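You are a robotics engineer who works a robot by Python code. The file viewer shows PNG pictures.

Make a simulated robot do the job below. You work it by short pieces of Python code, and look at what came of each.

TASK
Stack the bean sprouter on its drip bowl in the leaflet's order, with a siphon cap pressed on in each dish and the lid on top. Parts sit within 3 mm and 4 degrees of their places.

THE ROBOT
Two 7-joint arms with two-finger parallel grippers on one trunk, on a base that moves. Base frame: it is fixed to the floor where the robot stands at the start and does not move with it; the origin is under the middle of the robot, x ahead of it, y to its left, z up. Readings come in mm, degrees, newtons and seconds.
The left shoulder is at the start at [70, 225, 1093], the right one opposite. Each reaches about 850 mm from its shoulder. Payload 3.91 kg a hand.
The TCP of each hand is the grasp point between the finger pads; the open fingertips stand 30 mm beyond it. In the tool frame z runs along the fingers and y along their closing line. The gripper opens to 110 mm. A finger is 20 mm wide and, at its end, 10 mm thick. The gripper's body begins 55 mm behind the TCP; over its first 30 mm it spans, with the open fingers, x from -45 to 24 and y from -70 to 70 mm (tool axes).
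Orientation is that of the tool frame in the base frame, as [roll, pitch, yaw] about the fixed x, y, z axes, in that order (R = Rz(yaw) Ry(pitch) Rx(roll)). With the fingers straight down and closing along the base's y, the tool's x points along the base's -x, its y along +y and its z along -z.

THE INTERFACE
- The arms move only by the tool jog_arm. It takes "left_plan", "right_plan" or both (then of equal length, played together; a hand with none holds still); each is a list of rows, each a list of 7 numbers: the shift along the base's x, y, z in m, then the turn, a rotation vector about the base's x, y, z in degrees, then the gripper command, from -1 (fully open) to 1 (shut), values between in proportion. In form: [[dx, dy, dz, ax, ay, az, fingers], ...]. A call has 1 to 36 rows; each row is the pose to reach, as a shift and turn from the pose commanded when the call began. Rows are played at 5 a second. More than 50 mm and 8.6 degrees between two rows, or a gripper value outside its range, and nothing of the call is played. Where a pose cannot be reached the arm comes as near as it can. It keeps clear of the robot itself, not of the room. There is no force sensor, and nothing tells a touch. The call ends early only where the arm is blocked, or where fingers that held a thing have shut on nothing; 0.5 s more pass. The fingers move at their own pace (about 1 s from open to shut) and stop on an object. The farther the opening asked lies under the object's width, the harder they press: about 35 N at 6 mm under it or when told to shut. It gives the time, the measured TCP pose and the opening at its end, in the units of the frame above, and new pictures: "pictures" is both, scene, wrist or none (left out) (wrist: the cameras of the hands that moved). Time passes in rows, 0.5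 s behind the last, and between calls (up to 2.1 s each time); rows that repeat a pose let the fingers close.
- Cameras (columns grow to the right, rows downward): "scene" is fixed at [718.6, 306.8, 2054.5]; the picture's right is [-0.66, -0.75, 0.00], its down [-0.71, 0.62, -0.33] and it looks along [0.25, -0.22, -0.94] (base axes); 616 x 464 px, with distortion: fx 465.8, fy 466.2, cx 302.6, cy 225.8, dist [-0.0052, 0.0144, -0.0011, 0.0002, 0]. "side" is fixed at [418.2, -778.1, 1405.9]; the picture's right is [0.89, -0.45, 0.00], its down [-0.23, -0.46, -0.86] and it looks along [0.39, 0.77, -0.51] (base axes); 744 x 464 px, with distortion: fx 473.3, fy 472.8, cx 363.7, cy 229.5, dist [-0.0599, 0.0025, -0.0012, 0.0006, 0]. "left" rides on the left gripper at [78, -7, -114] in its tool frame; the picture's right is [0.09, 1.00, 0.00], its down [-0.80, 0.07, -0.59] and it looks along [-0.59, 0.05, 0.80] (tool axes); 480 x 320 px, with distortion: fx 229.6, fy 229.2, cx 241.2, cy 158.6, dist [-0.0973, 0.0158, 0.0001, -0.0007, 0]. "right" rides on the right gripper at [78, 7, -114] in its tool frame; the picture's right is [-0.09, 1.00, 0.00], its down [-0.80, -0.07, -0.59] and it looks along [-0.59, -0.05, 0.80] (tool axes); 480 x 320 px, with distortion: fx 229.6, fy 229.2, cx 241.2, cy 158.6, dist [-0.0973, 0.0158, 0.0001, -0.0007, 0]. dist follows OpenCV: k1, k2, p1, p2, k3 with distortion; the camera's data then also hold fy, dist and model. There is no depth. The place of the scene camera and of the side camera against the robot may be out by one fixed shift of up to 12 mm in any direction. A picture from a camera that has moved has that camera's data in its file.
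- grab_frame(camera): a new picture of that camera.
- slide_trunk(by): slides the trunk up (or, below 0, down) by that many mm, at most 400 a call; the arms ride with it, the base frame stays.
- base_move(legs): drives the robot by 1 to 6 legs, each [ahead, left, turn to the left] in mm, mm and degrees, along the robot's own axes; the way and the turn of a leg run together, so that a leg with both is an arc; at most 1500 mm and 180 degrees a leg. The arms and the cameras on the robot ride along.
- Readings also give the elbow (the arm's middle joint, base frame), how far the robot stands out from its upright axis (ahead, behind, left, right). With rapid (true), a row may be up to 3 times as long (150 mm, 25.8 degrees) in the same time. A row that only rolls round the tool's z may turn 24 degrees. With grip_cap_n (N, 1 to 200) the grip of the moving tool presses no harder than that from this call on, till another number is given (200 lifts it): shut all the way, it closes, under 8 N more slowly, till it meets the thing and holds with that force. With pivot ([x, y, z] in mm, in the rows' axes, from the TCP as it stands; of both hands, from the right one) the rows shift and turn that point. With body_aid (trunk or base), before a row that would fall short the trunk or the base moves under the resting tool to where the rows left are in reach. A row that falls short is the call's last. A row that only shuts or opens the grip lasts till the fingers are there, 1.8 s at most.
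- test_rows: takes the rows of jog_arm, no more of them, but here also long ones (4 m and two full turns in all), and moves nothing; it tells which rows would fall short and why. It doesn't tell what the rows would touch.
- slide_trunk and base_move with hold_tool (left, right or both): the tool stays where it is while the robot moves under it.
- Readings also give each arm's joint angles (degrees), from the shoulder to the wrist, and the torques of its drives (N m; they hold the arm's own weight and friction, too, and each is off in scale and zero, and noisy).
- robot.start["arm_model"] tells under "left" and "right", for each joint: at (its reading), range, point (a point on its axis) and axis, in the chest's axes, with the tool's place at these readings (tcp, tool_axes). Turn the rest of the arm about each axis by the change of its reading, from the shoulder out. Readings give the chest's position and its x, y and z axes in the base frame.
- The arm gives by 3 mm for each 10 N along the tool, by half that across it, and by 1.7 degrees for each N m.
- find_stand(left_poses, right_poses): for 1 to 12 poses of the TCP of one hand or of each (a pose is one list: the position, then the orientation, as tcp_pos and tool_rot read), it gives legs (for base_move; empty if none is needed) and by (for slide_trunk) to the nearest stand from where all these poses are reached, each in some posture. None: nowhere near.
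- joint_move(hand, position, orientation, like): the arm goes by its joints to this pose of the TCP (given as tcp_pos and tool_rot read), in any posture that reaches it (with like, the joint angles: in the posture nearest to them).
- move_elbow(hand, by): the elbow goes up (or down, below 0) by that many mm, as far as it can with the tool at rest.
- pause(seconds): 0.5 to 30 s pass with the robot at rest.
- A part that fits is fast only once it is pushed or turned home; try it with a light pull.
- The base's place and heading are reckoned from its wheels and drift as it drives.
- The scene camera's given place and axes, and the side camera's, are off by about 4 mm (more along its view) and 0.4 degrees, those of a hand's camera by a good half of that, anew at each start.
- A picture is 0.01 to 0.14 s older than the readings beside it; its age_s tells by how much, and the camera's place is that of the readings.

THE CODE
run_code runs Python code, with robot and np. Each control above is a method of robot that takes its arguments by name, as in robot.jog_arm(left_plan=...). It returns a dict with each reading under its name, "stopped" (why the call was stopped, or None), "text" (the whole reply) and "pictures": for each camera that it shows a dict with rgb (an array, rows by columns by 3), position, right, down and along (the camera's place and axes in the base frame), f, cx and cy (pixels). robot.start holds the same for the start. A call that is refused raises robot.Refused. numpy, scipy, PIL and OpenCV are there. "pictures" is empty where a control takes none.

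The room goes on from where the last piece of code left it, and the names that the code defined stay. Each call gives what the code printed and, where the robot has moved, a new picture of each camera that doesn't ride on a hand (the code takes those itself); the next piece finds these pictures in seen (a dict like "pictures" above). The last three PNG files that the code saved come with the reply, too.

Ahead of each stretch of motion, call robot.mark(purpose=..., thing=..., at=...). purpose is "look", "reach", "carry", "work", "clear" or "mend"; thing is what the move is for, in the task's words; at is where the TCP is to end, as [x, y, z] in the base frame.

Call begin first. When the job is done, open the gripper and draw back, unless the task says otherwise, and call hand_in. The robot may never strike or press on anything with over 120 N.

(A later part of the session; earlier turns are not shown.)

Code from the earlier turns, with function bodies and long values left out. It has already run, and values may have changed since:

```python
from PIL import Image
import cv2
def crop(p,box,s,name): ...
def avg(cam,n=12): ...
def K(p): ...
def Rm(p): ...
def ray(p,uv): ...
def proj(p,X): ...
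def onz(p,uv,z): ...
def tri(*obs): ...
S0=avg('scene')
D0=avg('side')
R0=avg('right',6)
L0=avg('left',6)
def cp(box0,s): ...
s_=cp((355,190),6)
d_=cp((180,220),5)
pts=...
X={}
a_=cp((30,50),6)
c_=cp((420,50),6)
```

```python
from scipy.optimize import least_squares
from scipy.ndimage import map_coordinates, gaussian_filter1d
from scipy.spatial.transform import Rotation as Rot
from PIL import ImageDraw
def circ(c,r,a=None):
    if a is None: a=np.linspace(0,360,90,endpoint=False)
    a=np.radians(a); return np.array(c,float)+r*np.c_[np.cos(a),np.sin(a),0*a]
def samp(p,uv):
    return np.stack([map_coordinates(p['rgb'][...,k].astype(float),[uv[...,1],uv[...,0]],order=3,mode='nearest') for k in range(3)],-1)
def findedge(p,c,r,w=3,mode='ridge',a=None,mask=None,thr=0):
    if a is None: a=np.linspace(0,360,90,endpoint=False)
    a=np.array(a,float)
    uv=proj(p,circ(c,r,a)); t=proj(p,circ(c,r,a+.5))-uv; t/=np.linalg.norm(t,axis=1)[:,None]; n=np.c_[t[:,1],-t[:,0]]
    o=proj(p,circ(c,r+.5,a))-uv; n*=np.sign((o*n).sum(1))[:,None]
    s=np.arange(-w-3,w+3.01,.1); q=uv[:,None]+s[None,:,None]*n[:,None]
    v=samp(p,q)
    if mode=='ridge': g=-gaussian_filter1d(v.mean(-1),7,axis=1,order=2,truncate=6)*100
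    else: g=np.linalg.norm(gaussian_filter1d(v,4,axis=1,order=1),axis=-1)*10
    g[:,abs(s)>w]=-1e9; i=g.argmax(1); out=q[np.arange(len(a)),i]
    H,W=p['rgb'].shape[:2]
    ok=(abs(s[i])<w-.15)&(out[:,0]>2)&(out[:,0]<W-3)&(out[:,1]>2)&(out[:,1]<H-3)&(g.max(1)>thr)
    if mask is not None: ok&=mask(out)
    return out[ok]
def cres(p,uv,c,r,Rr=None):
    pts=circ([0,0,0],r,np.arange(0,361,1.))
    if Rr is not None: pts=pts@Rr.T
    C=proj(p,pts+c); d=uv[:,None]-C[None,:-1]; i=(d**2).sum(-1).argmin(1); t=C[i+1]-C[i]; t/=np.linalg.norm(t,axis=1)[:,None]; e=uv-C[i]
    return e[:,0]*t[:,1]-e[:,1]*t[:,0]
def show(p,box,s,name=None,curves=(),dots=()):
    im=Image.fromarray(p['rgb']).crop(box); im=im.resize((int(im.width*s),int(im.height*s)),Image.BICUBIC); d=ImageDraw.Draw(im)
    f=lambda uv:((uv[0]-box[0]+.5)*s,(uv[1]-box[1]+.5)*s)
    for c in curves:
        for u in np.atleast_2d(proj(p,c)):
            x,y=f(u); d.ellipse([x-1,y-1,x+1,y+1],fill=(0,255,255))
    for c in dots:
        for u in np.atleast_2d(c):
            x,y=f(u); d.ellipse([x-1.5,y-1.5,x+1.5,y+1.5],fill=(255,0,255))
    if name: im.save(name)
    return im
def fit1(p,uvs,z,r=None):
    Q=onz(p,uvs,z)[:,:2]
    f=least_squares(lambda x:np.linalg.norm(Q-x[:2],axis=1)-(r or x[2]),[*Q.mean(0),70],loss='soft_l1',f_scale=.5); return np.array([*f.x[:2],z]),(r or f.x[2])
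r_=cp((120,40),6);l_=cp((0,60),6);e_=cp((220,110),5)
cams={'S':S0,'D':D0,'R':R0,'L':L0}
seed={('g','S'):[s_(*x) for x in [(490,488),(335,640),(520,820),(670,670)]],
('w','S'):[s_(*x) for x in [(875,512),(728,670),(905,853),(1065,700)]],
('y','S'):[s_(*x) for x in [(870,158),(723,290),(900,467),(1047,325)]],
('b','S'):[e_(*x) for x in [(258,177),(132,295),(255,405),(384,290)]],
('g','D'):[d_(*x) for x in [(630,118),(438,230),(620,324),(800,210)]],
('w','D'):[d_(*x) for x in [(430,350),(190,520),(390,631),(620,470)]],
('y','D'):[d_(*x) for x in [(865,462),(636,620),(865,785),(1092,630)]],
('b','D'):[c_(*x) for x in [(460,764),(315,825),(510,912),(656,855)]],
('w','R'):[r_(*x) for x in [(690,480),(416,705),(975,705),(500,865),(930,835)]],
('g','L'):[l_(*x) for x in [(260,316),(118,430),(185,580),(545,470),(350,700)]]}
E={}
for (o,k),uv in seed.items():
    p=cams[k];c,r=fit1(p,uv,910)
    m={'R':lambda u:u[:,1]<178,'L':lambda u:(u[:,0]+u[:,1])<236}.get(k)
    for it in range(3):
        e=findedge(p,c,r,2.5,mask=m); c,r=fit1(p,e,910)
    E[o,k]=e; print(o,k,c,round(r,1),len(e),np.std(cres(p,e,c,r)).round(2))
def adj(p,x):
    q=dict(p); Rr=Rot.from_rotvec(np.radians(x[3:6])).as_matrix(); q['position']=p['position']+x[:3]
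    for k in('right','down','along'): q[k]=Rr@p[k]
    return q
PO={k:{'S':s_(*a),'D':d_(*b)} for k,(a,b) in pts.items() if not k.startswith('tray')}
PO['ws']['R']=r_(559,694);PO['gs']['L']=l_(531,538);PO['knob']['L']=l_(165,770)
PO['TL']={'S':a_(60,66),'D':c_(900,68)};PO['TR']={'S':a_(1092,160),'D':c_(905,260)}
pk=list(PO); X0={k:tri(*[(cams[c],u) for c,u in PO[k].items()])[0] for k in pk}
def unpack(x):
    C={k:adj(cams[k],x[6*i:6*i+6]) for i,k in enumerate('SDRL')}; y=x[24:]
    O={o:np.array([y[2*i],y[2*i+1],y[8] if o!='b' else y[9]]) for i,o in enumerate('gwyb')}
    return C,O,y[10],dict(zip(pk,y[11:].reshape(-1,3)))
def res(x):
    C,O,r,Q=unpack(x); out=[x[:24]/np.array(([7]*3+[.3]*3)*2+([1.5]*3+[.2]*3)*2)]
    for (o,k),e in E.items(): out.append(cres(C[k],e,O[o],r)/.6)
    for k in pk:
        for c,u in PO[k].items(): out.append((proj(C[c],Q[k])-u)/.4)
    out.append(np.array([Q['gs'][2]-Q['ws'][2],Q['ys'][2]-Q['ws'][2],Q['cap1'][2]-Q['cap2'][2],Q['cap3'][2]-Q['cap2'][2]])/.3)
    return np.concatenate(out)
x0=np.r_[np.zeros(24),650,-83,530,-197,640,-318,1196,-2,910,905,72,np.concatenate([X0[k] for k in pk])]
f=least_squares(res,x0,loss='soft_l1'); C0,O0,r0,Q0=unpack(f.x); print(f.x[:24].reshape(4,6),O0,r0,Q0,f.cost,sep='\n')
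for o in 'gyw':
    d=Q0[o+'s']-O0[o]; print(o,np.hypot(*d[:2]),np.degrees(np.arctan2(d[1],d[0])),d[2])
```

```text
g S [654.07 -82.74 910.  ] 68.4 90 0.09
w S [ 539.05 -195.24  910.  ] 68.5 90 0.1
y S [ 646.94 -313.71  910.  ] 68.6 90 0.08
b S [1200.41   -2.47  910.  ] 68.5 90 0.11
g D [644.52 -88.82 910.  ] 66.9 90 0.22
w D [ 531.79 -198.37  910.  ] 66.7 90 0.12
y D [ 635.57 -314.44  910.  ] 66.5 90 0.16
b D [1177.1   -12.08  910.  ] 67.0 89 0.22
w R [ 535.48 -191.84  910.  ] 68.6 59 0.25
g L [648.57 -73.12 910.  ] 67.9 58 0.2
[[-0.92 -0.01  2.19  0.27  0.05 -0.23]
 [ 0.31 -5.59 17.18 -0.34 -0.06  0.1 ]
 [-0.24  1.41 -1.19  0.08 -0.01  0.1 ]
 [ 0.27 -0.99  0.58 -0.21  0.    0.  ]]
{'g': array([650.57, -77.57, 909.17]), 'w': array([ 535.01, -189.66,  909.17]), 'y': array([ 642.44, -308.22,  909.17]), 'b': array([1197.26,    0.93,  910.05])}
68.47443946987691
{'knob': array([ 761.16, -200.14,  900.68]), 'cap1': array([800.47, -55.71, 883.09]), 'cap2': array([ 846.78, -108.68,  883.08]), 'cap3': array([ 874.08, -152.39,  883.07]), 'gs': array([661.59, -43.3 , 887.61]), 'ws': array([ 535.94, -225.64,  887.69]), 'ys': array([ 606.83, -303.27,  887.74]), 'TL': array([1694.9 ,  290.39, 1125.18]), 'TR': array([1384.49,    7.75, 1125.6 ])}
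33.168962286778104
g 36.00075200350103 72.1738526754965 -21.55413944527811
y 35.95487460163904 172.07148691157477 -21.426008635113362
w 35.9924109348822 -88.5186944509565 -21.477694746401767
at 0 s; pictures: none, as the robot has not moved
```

```python
S,D,Rr0,Ll0=[C0[k] for k in 'SDRL']
# lower edge of wall
def zprof(p,c,r,zs,half=35):
    d=p['position']-c; a0=np.degrees(np.arctan2(d[1],d[0])); a=a0+np.linspace(-half,half,30)
    return np.array([samp(p,proj(p,circ([c[0],c[1],z],r,a))).mean(0) for z in zs])
zs=np.arange(845,900,.25)
for o,k in [('g','D'),('w','D'),('y','D'),('b','D'),('w','R'),('g','L'),('b','S'),('y','S'),('w','S')]:
    v=zprof(C0[k],O0[o],70,zs); g=np.linalg.norm(np.gradient(v,axis=0),axis=1); print(o,k,zs[g.argmax()])
# lid
lc=np.array([761,-200,870.]);lr=70
for it in range(3):
    eS=findedge(S,lc,lr,2.5,'edge');eD=findedge(D,lc,lr,2,'edge',a=np.arange(-30,150,4))
    f=least_squares(lambda x:np.r_[cres(S,eS,x[:3],x[3]),cres(D,eD,x[:3],x[3])],[*lc,lr],loss='soft_l1',f_scale=.2);lc=f.x[:3];lr=f.x[3]
print('lid',lc,lr)
for k in ('tray1','tray2','tray3','tray4'): print(k,tri((S,s_(*pts[k][0])),(D,d_(*pts[k][1]))))
print('leaf foot',tri((S,a_(1210,425)),(D,c_(870,855))))
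cv=[]
for k in('cap1','cap2','cap3'):
    cv+=[circ(Q0[k],9,np.arange(0,360,20)),circ(Q0[k]-[0,0,20],9,np.arange(0,360,20))]
cv+=[circ(lc,70),circ(Q0['knob'],13,np.arange(0,360,20)),circ(Q0['knob']-[0,0,24],11,np.arange(0,360,20))]
show(D,(340,238,440,330),12,'a.png',cv)
show(D,(340,238,440,330),12,'b.png')
show(D,(305,335,365,395),18,'c.png',[circ(Q0['ys'],5,np.arange(0,360,20)),circ(Q0['ys']-[0,0,14],9,np.arange(0,360,20))])
```

```text
g D 889.25
w D 872.75
y D 872.25
b D 862.0
w R 870.75
g L 872.75
b S 863.75
y S 872.75
w S 872.0
lid [ 761.09 -200.95  876.09] 70.37499016006429
tray1 (array([ 945.44, -147.64,  871.9 ]), [0.5, 0.5])
tray2 (array([724.89,  96.61, 869.6 ]), [1.3, 1.3])
tray3 (array([ 417.29, -183.6 ,  874.25]), [1.4, 1.4])
tray4 (array([ 637.58, -428.15,  873.45]), [0.6, 0.6])
leaf foot (array([1410.06,  -23.32,  864.89]), [0.0, 0.0])
at 0 s; pictures: a.png, b.png, c.png
```

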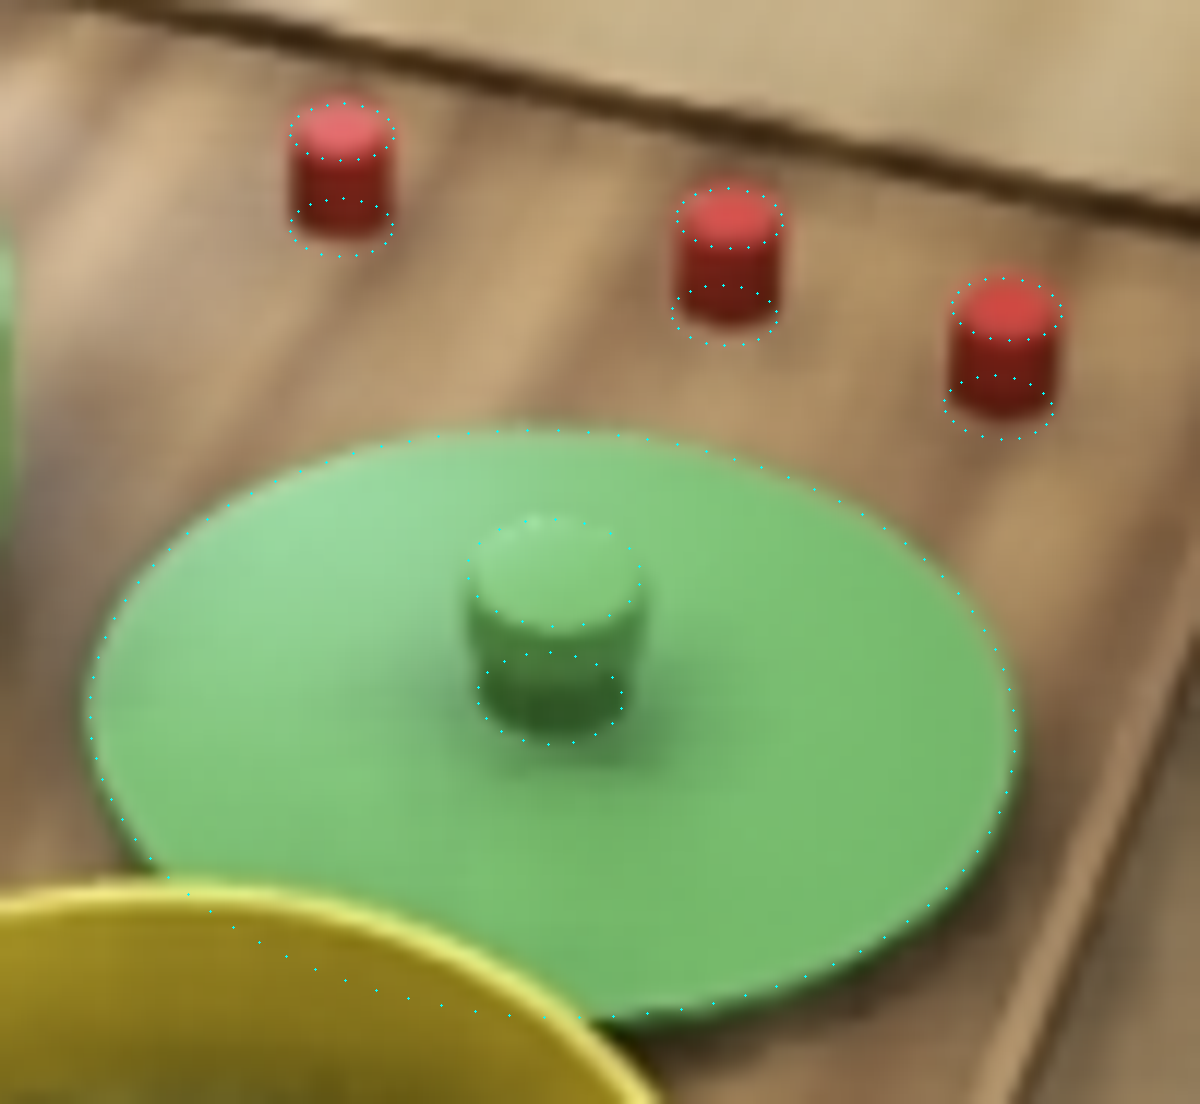

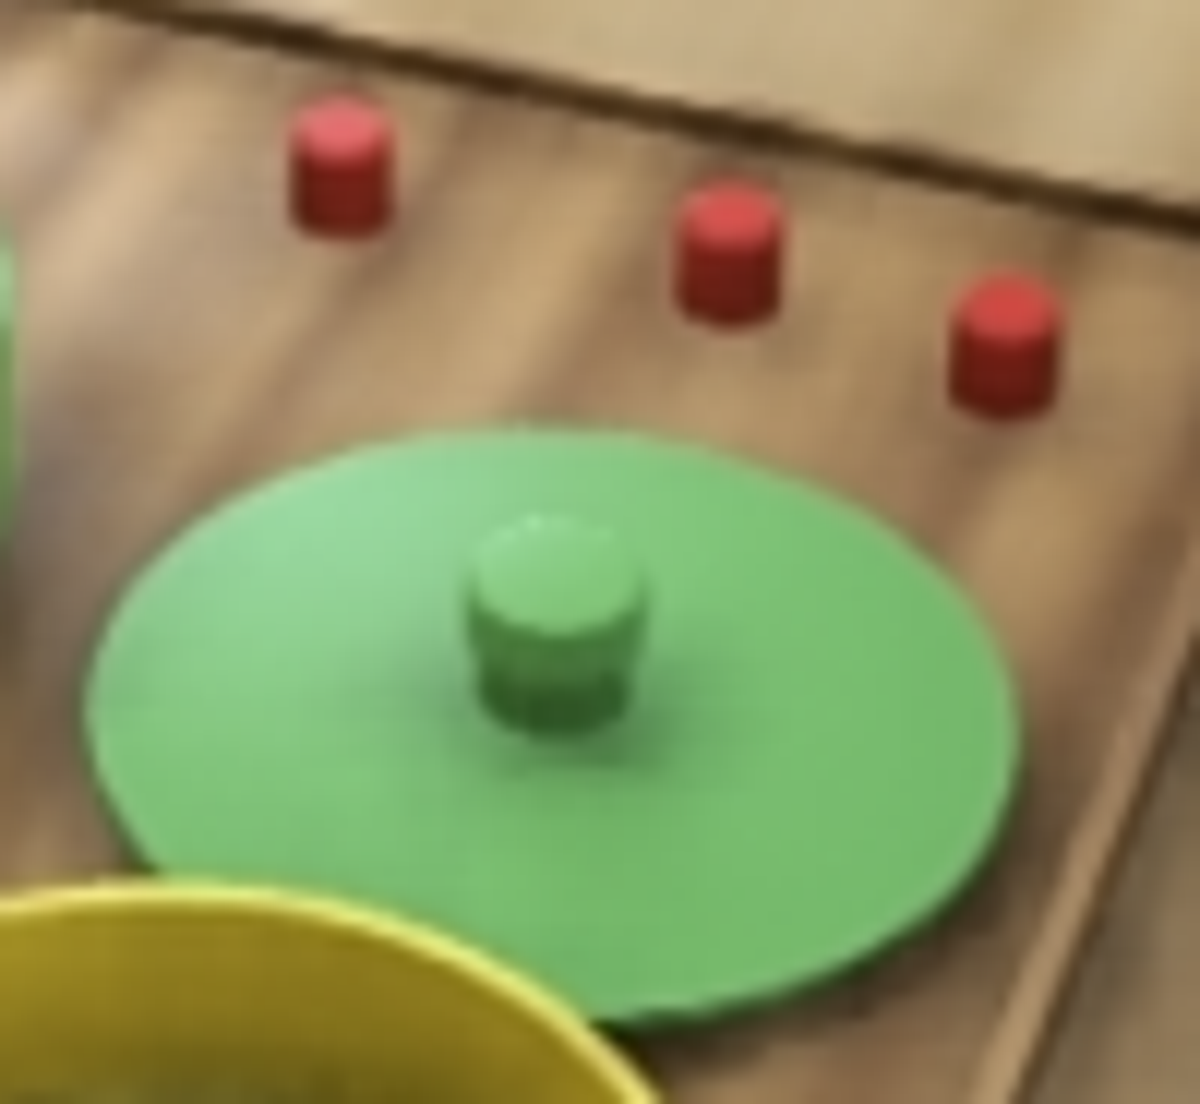

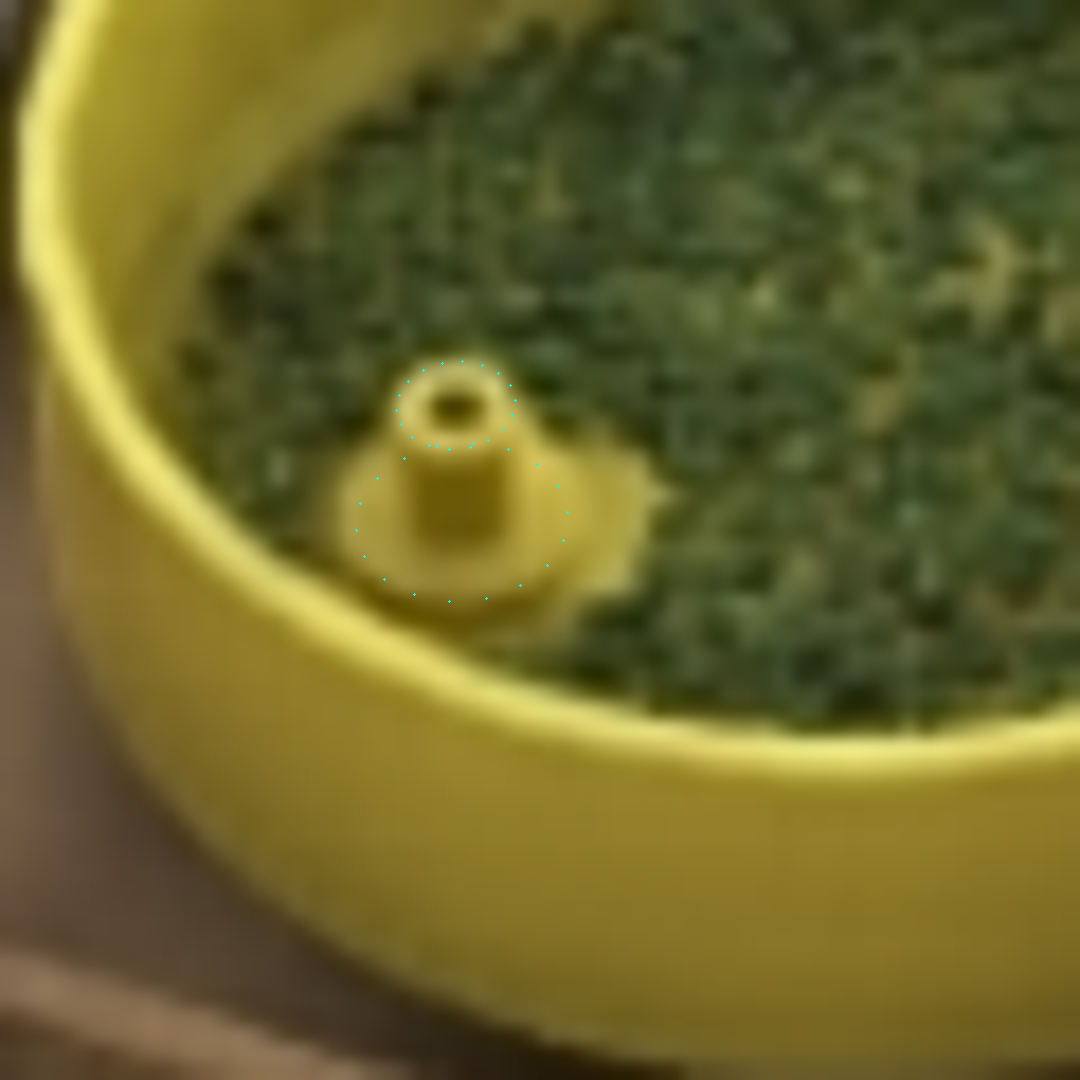

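```python
AM=robot.start['arm_model']['right']
at=np.array(AM['at']);PT=np.array(AM['point']);AX=np.array(AM['axis']);AX/=np.linalg.norm(AX,axis=1)[:,None];RG=np.array(AM['range'])
def rod(a,t):
    Kx=np.array([[0,-a[2],a[1]],[a[2],0,-a[0]],[-a[1],a[0],0]]);return np.eye(3)+np.sin(t)*Kx+(1-np.cos(t))*Kx@Kx
def fk(q):
    Rr=np.eye(3);t=np.zeros(3);ps=[]
    for i in range(7):
        ps.append(Rr@PT[i]+t); Ri=rod(AX[i],np.radians(q[i]-at[i])); t=t+Rr@(PT[i]-Ri@PT[i]);Rr=Rr@Ri
    return Rr@AM['tcp']+t,Rr@np.array(AM['tool_axes']).T,np.array(ps)
def Rpsi(psi): return Rot.from_euler('z',psi,degrees=True).as_matrix()@np.diag([-1.,1,-1])
def ik(p,psi,q0):
    def r(q):
        t,Rr,ps=fk(q); return np.r_[t-p,300*Rot.from_matrix(Rr@Rpsi(psi).T).as_rotvec(),.01*(q-q0)]
    f=least_squares(r,np.clip(q0,RG[:,0]+.1,RG[:,1]-.1),bounds=RG.T); return f.x,np.linalg.norm(f.fun[:6])
ed=np.array([onz(S,uv,863) for uv in [(0,303),(200,324),(400,346),(548,362)]]); print(ed)
U=ed[0]-ed[-1];U/=np.linalg.norm(U);N=np.array([U[1],-U[0],0]);OR=ed[-1]-65*U;OR[2]=0
print(np.degrees(np.arctan2(U[1],U[0])))
un=lambda p:np.array([(p-OR)@U,(p-OR)@N,p[2]])
TT=[onz(S,uv,z) for uv,z in [((309.5,222),1125),((115,207.5),1125),((304,311.5),870),((141,298),870)]]
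print([un(t) for t in TT],{k:un(v) for k,v in {**O0,**Q0}.items()})
dirv=lambda a:np.array([np.cos(np.radians(a)),np.sin(np.radians(a)),0])
B=O0['b']
def seq():
    return [('g',O0['g']+68.5*dirv(40)+[0,0,4],-50),('gp',B+68.5*dirv(131)+[0,0,41],41),('c1',Q0['cap1']+[0,0,18],-30),('c1p',B+36*dirv(163)+[0,0,36],10),
    ('y',O0['y']+68.5*dirv(40)+[0,0,4],-50),('yp',B+68.5*dirv(151)+[0,0,78],61),('c2',Q0['cap2']+[0,0,18],-30),('c2p',B+36*dirv(283)+[0,0,73],10),
    ('w',O0['w']+68.5*dirv(30)+[0,0,4],-60),('wp',B+68.5*dirv(161)+[0,0,115],71),('c3',Q0['cap3']+[0,0,18],-30),('c3p',B+36*dirv(43)+[0,0,110],10),('lid',Q0['knob']+[0,0,12],-30),('lp',B+[0,0,152],10)]
for (bu,bn,hd,cz) in [(740,-295,0,1250),(700,-295,10,1250),(780,-295,-10,1250)]:
    base=OR+bu*U+bn*N; print('stand',base,hd)
    Rb=Rot.from_euler('z',hd,degrees=True).as_matrix(); ch=base+[4,0,cz]; q=at.copy()
    for n,p,psi in seq():
        q,e=ik(Rb.T@(p-ch),psi-hd,q); ps=fk(q)[2]@Rb.T+ch
        print(n,round(e,1),q.round(),'sw',round(np.linalg.norm(ps[5]-ps[1])),'elbow',un(ps[3]).round())
```

```text
[[1386.57  756.91  863.  ]
 [1003.07  405.17  863.  ]
 [ 629.07   65.77  863.  ]
 [ 360.54 -178.59  863.  ]]
42.35754481350625
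[array([ 678.56,  210.23, 1125.  ]), array([1097.33,  199.47, 1125.  ]), array([674.54,  59.4 , 870.  ]), array([1093.52,   49.72,  870.  ])] {'g': array([347.38, 120.76, 909.17]), 'w': array([186.47, 125.73, 909.17]), 'y': array([185.98, 285.73, 909.17]), 'b': array([804.26, 431.09, 910.05]), 'knob': array([346.53, 285.85, 900.68]), 'cap1': array([472.89, 205.6 , 883.09]), 'cap2': array([471.42, 275.95, 883.08]), 'cap3': array([462.14, 326.65, 883.07]), 'gs': array([378.62, 102.86, 887.61]), 'ws': array([162.91, 152.95, 887.69]), 'ys': array([163.  , 258.07, 887.74]), 'TL': array([1367.02,  552.48, 1125.18]), 'TR': array([ 947.21,  552.19, 1125.6 ])}
stand [660.57 494.18   0.  ] 0
g 0.0 [  64.  147. -107.  124.  -53.    2.  114.] sw 338 elbow [ 357.  -97. 1350.]
gp 0.0 [  93.   65. -102.   80.  -82.    3.   64.] sw 487 elbow [ 567.  210. 1256.]
c1 0.0 [  91.  133. -107.  114.  -75.   -7.  101.] sw 369 elbow [ 343.  -37. 1242.]
c1p 0.0 [  94.   64. -105.   71.  -80.    5.   87.] sw 516 elbow [ 575.  212. 1257.]
y 0.0 [  89.  119. -107.   57.  -75.   10.   79.] sw 555 elbow [ 361.   31. 1247.]
yp 0.0 [ 107.   69. -112.   83.  -84.    7.   43.] sw 475 elbow [ 548.  203. 1280.]
c2 0.0 [ 103.  123. -111.   98.  -81.   -8.   96.] sw 426 elbow [ 359.   17. 1211.]
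c2p 0.0 [  99.   52. -114.   46.  -83.   15.   74.] sw 569 elbow [ 637.  218. 1276.]
w 0.0 [  80.  147. -108.   90.  -67.    9.   93.] sw 470 elbow [ 343. -110. 1286.]
wp 0.0 [ 123.   67. -129.   84.  -84.   13.   33.] sw 473 elbow [ 544.  196. 1313.]
c3 0.0 [ 113.  116. -116.   84.  -84.   -9.   90.] sw 473 elbow [ 378.   56. 1198.]
c3p 0.0 [ 107.   48. -118.   54.  -84.   18.   84.] sw 551 elbow [ 650.  214. 1303.]
lid 0.0 [  93.  124. -104.   80.  -78.    1.   75.] sw 493 elbow [ 353.    7. 1238.]
lp 0.0 [ 120.   51. -132.   60.  -84.   25.   84.] sw 538 elbow [ 622.  205. 1339.]
stand [631.01 467.23   0.  ] 10
g 0.0 [  37.  147. -115.  128.  -21.    7.  125.] sw 328 elbow [ 414.    2. 1438.]
gp 0.0 [ 88.  77. -94.  84. -84.   0.  66.] sw 474 elbow [ 558.  223. 1246.]
c1 0.0 [  89.  145. -108.  117.  -73.   -7.  101.] sw 356 elbow [ 340.  -33. 1249.]
c1p 0.0 [  94.   76. -104.   75.  -81.    4.   89.] sw 503 elbow [ 564.  224. 1253.]
y 0.0 [  88.  133. -107.   62.  -75.    9.   81.] sw 544 elbow [ 353.   29. 1249.]
yp 0.0 [ 123.   79. -129.   87.  -84.    6.   46.] sw 462 elbow [ 540.  216. 1280.]
c2 0.0 [ 103.  136. -108.  101.  -84.  -11.   97.] sw 413 elbow [ 355.   18. 1198.]
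c2p 0.0 [ 102.   65. -112.   52.  -84.   11.   77.] sw 555 elbow [ 617.  232. 1272.]
w 0.0 [  52.  147. -126.   98.  -29.   24.  114.] sw 461 elbow [ 376.  -24. 1391.]
wp 0.0 [-26. 147. -26.  99. -19.  40.  68.] sw 459 elbow [ 653.  144. 1464.]
c3 0.0 [ -1. 124. -78.  99. -10.  25. 132.] sw 460 elbow [ 505.  154. 1404.]
c3p 0.0 [-44. 147. -14.  77. -19.  50. 131.] sw 539 elbow [ 705.  173. 1418.]
lid 0.0 [-17. 122. -97.  93.  26.  28. 139.] sw 481 elbow [ 529.  178. 1387.]
lp 0.0 [-35. 147. -20.  81. -22.  52. 126.] sw 525 elbow [ 679.  159. 1445.]
stand [690.13 521.13   0.  ] -10
g 0.0 [  97.  141. -106.  117.  -82.  -10.  106.] sw 354 elbow [ 350. -151. 1218.]
gp 0.0 [  95.   53. -106.   75.  -80.    6.   61.] sw 504 elbow [ 582.  191. 1264.]
c1 0.0 [  92.  120. -108.  110.  -75.   -6.   99.] sw 387 elbow [ 351.  -42. 1239.]
c1p 0.0 [  94.   51. -107.   64.  -79.    8.   83.] sw 534 elbow [ 593.  193. 1261.]
y 0.0 [  90.  103. -110.   49.  -75.   13.   77.] sw 572 elbow [ 379.   38. 1244.]
yp 0.0 [ 101.   57. -107.   77.  -84.    8.   39.] sw 494 elbow [ 562.  185. 1279.]
c2 0.0 [ 100.  108. -112.   94.  -77.   -4.   96.] sw 446 elbow [ 370.   17. 1230.]
c2p 0.0 [ 100.   35. -128.   37.  -77.   30.   73.] sw 588 elbow [ 672.  195. 1284.]
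w 0.0 [  85.  134. -105.   84.  -72.    5.   90.] sw 484 elbow [ 345. -118. 1262.]
wp 0.0 [ 113.   56. -118.   78.  -84.   14.   28.] sw 491 elbow [ 558.  179. 1312.]
c3 0.0 [ 110.  100. -122.   80.  -77.   -1.   91.] sw 493 elbow [ 391.   57. 1229.]
c3p 0.0 [ 104.   34. -120.   45.  -83.   24.   79.] sw 569 elbow [ 677.  192. 1304.]
lid 0.0 [  96.  110. -107.   73.  -78.    1.   73.] sw 512 elbow [ 365.    6. 1235.]
lp 0.0 [ 113.   39. -127.   51.  -84.   28.   78.] sw 557 elbow [ 647.  186. 1335.]
at 0 s; pictures: none, as the robot has not moved
```

```python
for uv in [(210,200),(100,283),(0,358)]: print(un(onz(D,uv,0)))
base=OR+760*U-293*N; print(base)
print(un(np.array([1.8,2.4,0])), un(onz(S,(453,364),0)), un(onz(S,(400,348),200)))
# shelf edge by left camera and scene
for z in (100,200,300): print(z,un(onz(Ll0,(200,88),z)),un(onz(Ll0,(275,172),z)),un(onz(S,(400,348.5),z)))
show(L0,(0,0,480,320),3,'a.png')
```

```text
[ 1905.99 -1418.76     0.  ]
[  958.84 -1389.44     0.  ]
[  411.   -1382.32     0.  ]
[676.7  506.18   0.  ]
[ -78.15 -375.45    0.  ] [37.35 35.11  0.  ] [301.22  58.6  200.  ]
100 [550.68 154.64 100.  ] [1230.4   150.27  100.  ] [282.04  66.13 100.  ]
200 [534.41 118.66 200.  ] [1152.74  114.68  200.  ] [301.15  56.72 200.  ]
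300 [518.14  82.67 300.  ] [1075.07   79.09  300.  ] [320.26  47.31 300.  ]
at 0 s; pictures: a.png
```

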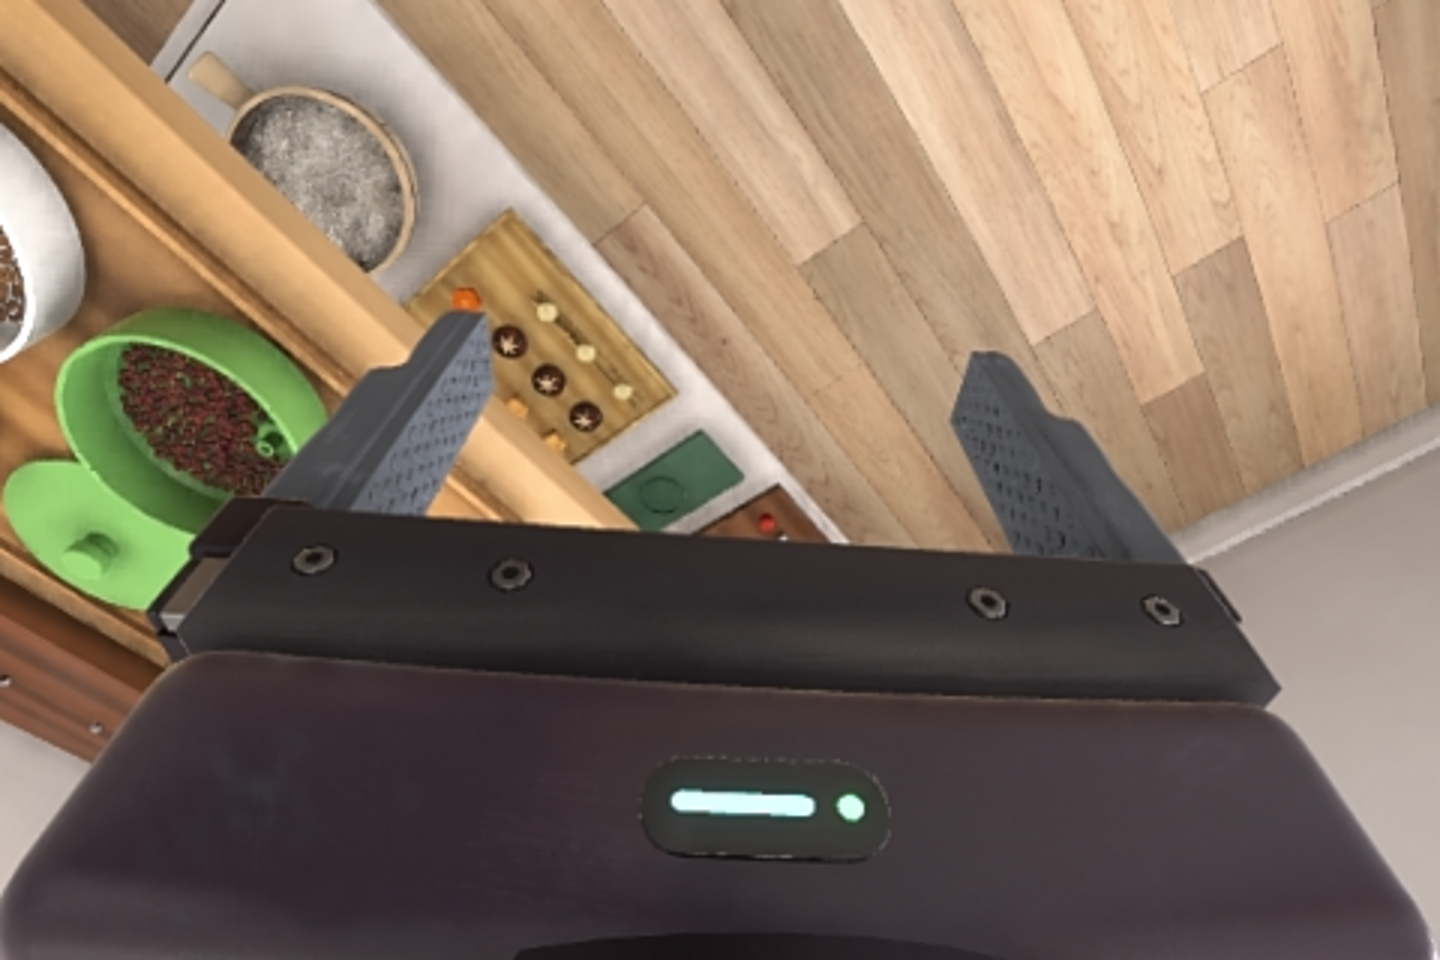

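```python
Rb=Rot.from_euler('z',-5,degrees=True).as_matrix()
robot.mark(purpose='reach',thing='green dish',at=[float(v) for v in (O0['g']+68.5*dirv(40)+[0,0,4])])
r=robot.slide_trunk(by=170); print(r['text'])
r=robot.base_move(legs=[[652,533,-5]]); print(r['text'])
last=r
R1=robot.grab_frame(camera='right')['pictures']['right'];L1=robot.grab_frame(camera='left')['pictures']['left']
show(R1,(0,0,480,220),3,'a.png');show(L1,(0,0,480,220),3,'b.png')
```

```text
time_s: 2.6
left_tcp_pos: [501.8, 214.5, 1260.2]
left_tool_rot: [-180.0, -0.1, -179.9]
left_gripper_width: 110.1
left_joint angles: [150.5, 23.7, -136.5, 86.2, -83.8, 53.3, 132.2]
left_joint torques: [15.26, -2.16, 5.16, -8.03, 0.08, 0.25, 0.04]
left_elbow: [219.6, 334.9, 1497.5]
right_tcp_pos: [408.7, -172.2, 1233.0]
right_tool_rot: [-180.0, -0.2, -180.0]
right_gripper_width: 110.0
right_joint angles: [151.9, 35.7, -121.1, 111.2, -83.6, 47.6, 154.3]
right_joint torques: [10.27, -1.26, 6.19, -6.05, -0.01, 0.15, -0.05]
right_elbow: [199.5, -388.6, 1481.9]
trunk travel left (down, up): [-758.0, 182.0]
robot x, y, heading: [1.8, 2.4, -0.0]
stands out: [554.0, 265.0, 413.0, 462.0]
chest position: [4.8, 0.2, 1263.7]
chest axes: [[1.0, 0.0, -0.004], [0.0, 1.0, 0.0], [0.004, 0.0, 1.0]]
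time_s: 8.0
left_tcp_pos: [1204.4, 680.8, 1260.0]
left_tool_rot: [-179.9, 0.0, 175.6]
left_gripper_width: 110.1
left_joint angles: [150.5, 23.6, -136.5, 86.1, -83.8, 53.4, 132.1]
left_joint torques: [15.3, -1.27, 5.42, -7.56, 0.14, 0.13, 0.13]
left_elbow: [931.2, 818.8, 1498.6]
right_tcp_pos: [1083.6, 303.7, 1232.8]
right_tool_rot: [180.0, -0.3, 175.6]
right_gripper_width: 110.0
right_joint angles: [151.9, 35.6, -121.1, 111.1, -83.7, 47.6, 154.2]
right_joint torques: [10.13, -0.59, 6.23, -5.59, 0.0, 0.11, 0.03]
right_elbow: [858.9, 106.0, 1479.6]
trunk travel left (down, up): [-758.0, 182.0]
robot x, y, heading: [685.7, 507.2, -4.8]
stands out: [554.0, 265.0, 413.0, 461.0]
chest position: [692.3, 507.1, 1262.7]
chest axes: [[0.9969, -0.0784, -0.0041], [0.0784, 0.9969, -0.0001], [0.0041, -0.0002, 1.0]]
at 8 s; pictures: scene, side, a.png, b.png
```

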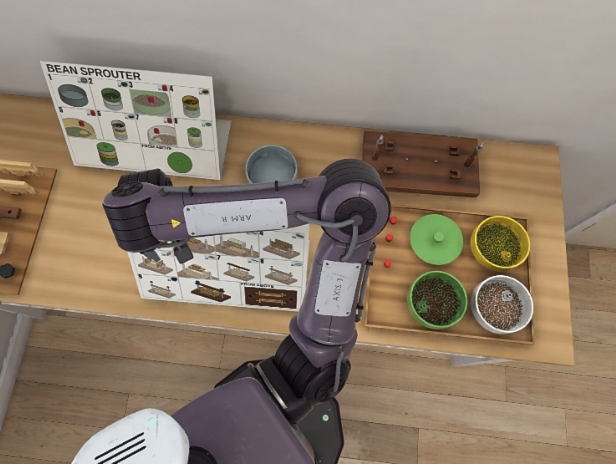

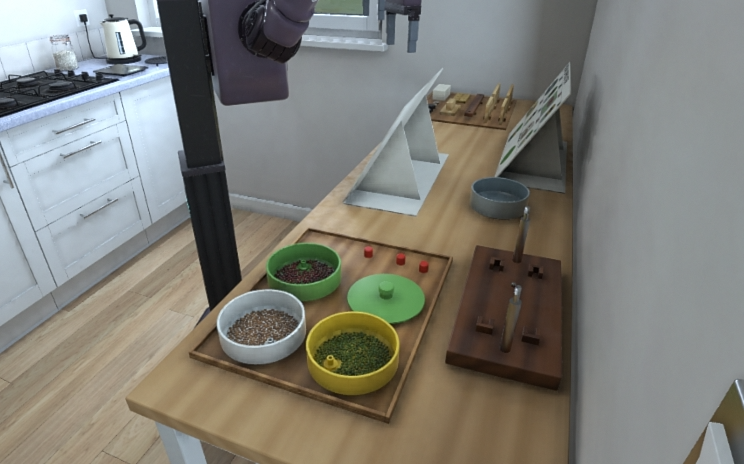

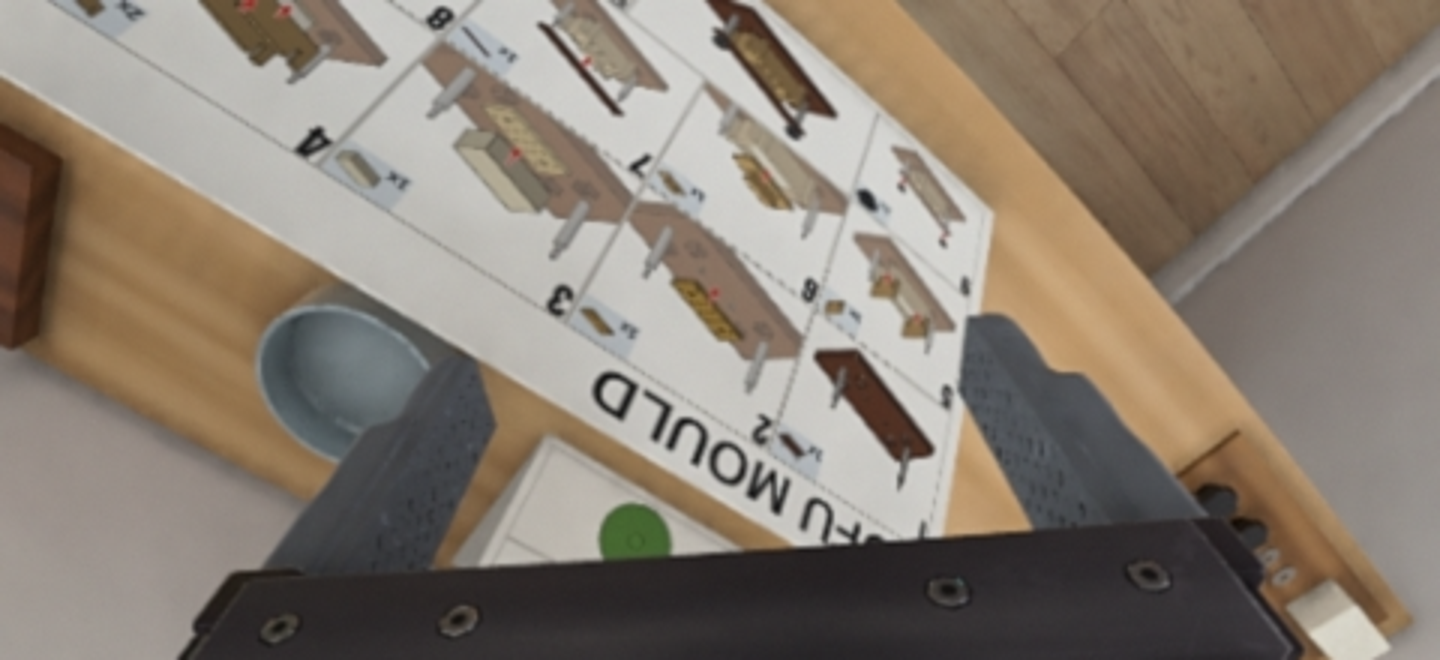

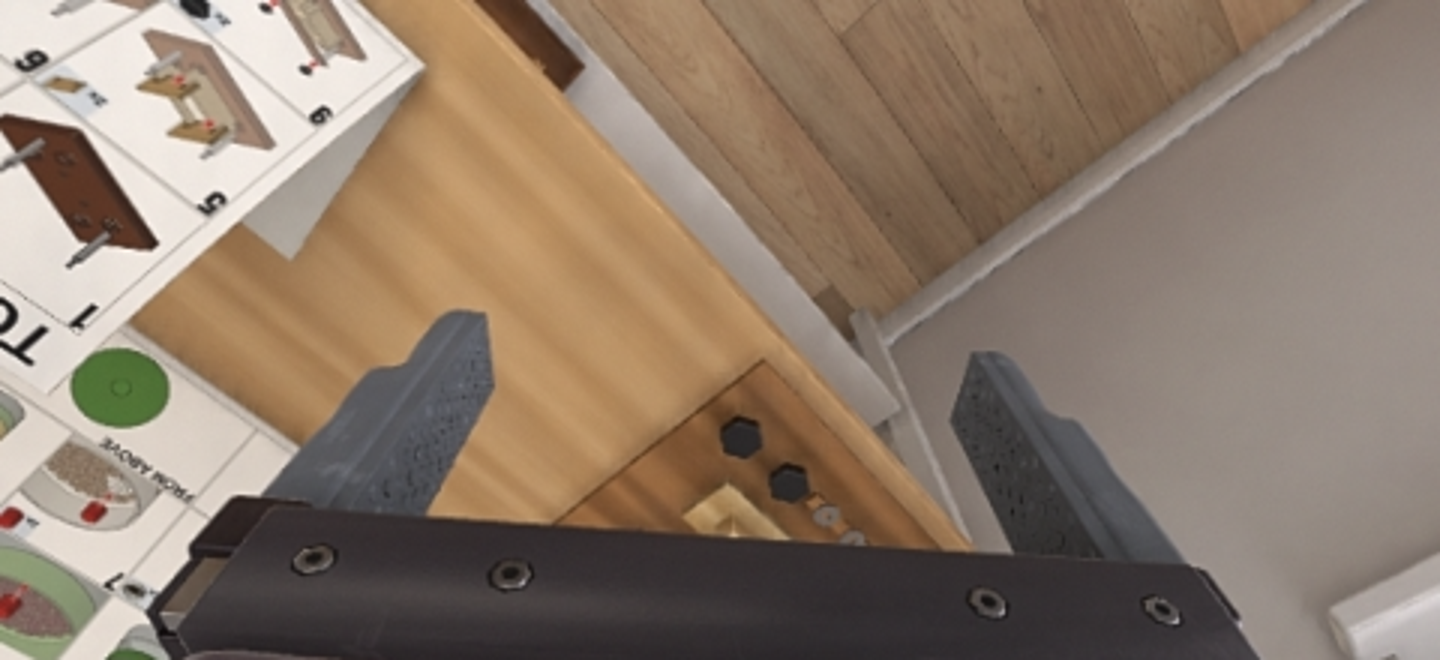

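```python
src=np.float32([a_(60,66),a_(1092,160),a_(1142,780),a_(268,692)]);dst=np.float32([[0,0],[1470,0],[1470,1040],[0,1040]])
Image.fromarray(cv2.warpPerspective(S0['rgb'],cv2.getPerspectiveTransform(src,dst),(1470,1040),flags=cv2.INTER_LANCZOS4)).save('a.png')
show(L1,(0,100,110,320),6).rotate(180).save('b.png')
def Rof(r): return Rot.from_euler('xyz',r['right_tool_rot'],degrees=True)
cmd={'p':np.array(last['right_tcp_pos']),'R':Rof(last),'g':-1.}
gw=lambda w:1-2*w/110
def plan(wps,psi=None,g=None,v=40,w=8,rf=(0,1),gf=(0,1),smooth=25,tail=0,nmin=2,Rt=None):
    P_=np.array([cmd['p']]+[np.array(x,float) for x in wps]); L=np.r_[0,np.cumsum(np.linalg.norm(np.diff(P_,axis=0),axis=1))]
    m=max(int(L[-1]*2),20); s=np.linspace(0,L[-1],m); Q=np.c_[[np.interp(s,L,P_[:,k]) for k in range(3)]].T
    if len(wps)>1 and smooth:
        Qp=np.r_[2*Q[0]-Q[:0:-1],Q,2*Q[-1]-Q[-2::-1]]; Q=gaussian_filter1d(Qp,smooth*m/L[-1]/2,axis=0)[m-1:2*m-1]
    if Rt is None: Rt=cmd['R'] if psi is None else Rot.from_matrix(Rpsi(psi))
    rv=np.degrees((Rt*cmd['R'].inv()).as_rotvec()); g=cmd['g'] if g is None else g
    for n in range(nmin,200):
        t=(np.arange(n)+.5)/n; vel=np.minimum(1,np.minimum(t,1-t)*n/min(2.5,n/2)); f=np.cumsum(vel)/vel.sum()
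        pp=np.c_[[np.interp(f*L[-1],s,Q[:,k]) for k in range(3)]].T-cmd['p']; fr=np.clip((f-rf[0])/(rf[1]-rf[0]),0,1)
        if np.linalg.norm(np.diff(np.r_[[[0,0,0]],pp],axis=0),axis=1).max()<=v and np.diff(np.r_[0,fr]).max()*np.linalg.norm(rv)<=w: break
    gg=np.where(f>=gf[0],g,cmd['g'])
    rows=np.c_[pp/1000,fr[:,None]*rv,gg]; rows=np.r_[rows,rows[[-1]*tail]] if tail else rows
    return rows.tolist()
LOG=[]
def play(rows,**kw):
    global last
    r=robot.jog_arm(right_plan=rows,**kw); e=rows[-1]
    cmd['p']=cmd['p']+1000*np.array(e[:3]);cmd['R']=Rot.from_rotvec(np.radians(e[3:6]))*cmd['R'];cmd['g']=e[6];last=r;LOG.append((r,dict(cmd)))
    print('t',r['time_s'],'stopped',r['stopped'],'tcp',r['right_tcp_pos'],'err',np.array(r['right_tcp_pos'])-cmd['p'],'rot',r['right_tool_rot'],'w',r['right_gripper_width'],'\n  q',r['right_joint angles'],'tq',r['right_joint torques'],'elb',un(np.array(r['right_elbow'])).round(),'chest',r['chest position'])
    if r['stopped']: print(r['text'])
    return r
def hc():
    p=robot.grab_frame(camera='right')['pictures']['right']; p['tcp']=np.array(last['right_tcp_pos']);p['Rt']=Rof(last).as_matrix();p['w']=last['right_gripper_width']; return p
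G=O0['g']+68.5*dirv(42)
rows=plan([[860,95,1225],[G[0]+15,G[1]+10,1120],[G[0],G[1],1000]],psi=-48,g=gw(28),rf=(0,.9),gf=(.3,1))
print(len(rows)); print(robot.test_rows(right_plan=rows)['text'])
```

```text
19
right hand would fall short: row 4, 5, 6, 7, 8, 9, 10, 11, 12, 13, 14, 15, 16, 17, 18, 19 (row 4: joint 1, 5 at its end (1 is at the shoulder); short by 19.0 mm and 1.0 degrees; another posture of the arm reaches the last pose; with body_aid the robot looks for a place from which the rows are in reach)
at 8 s; pictures: scene, side, a.png, b.png
```

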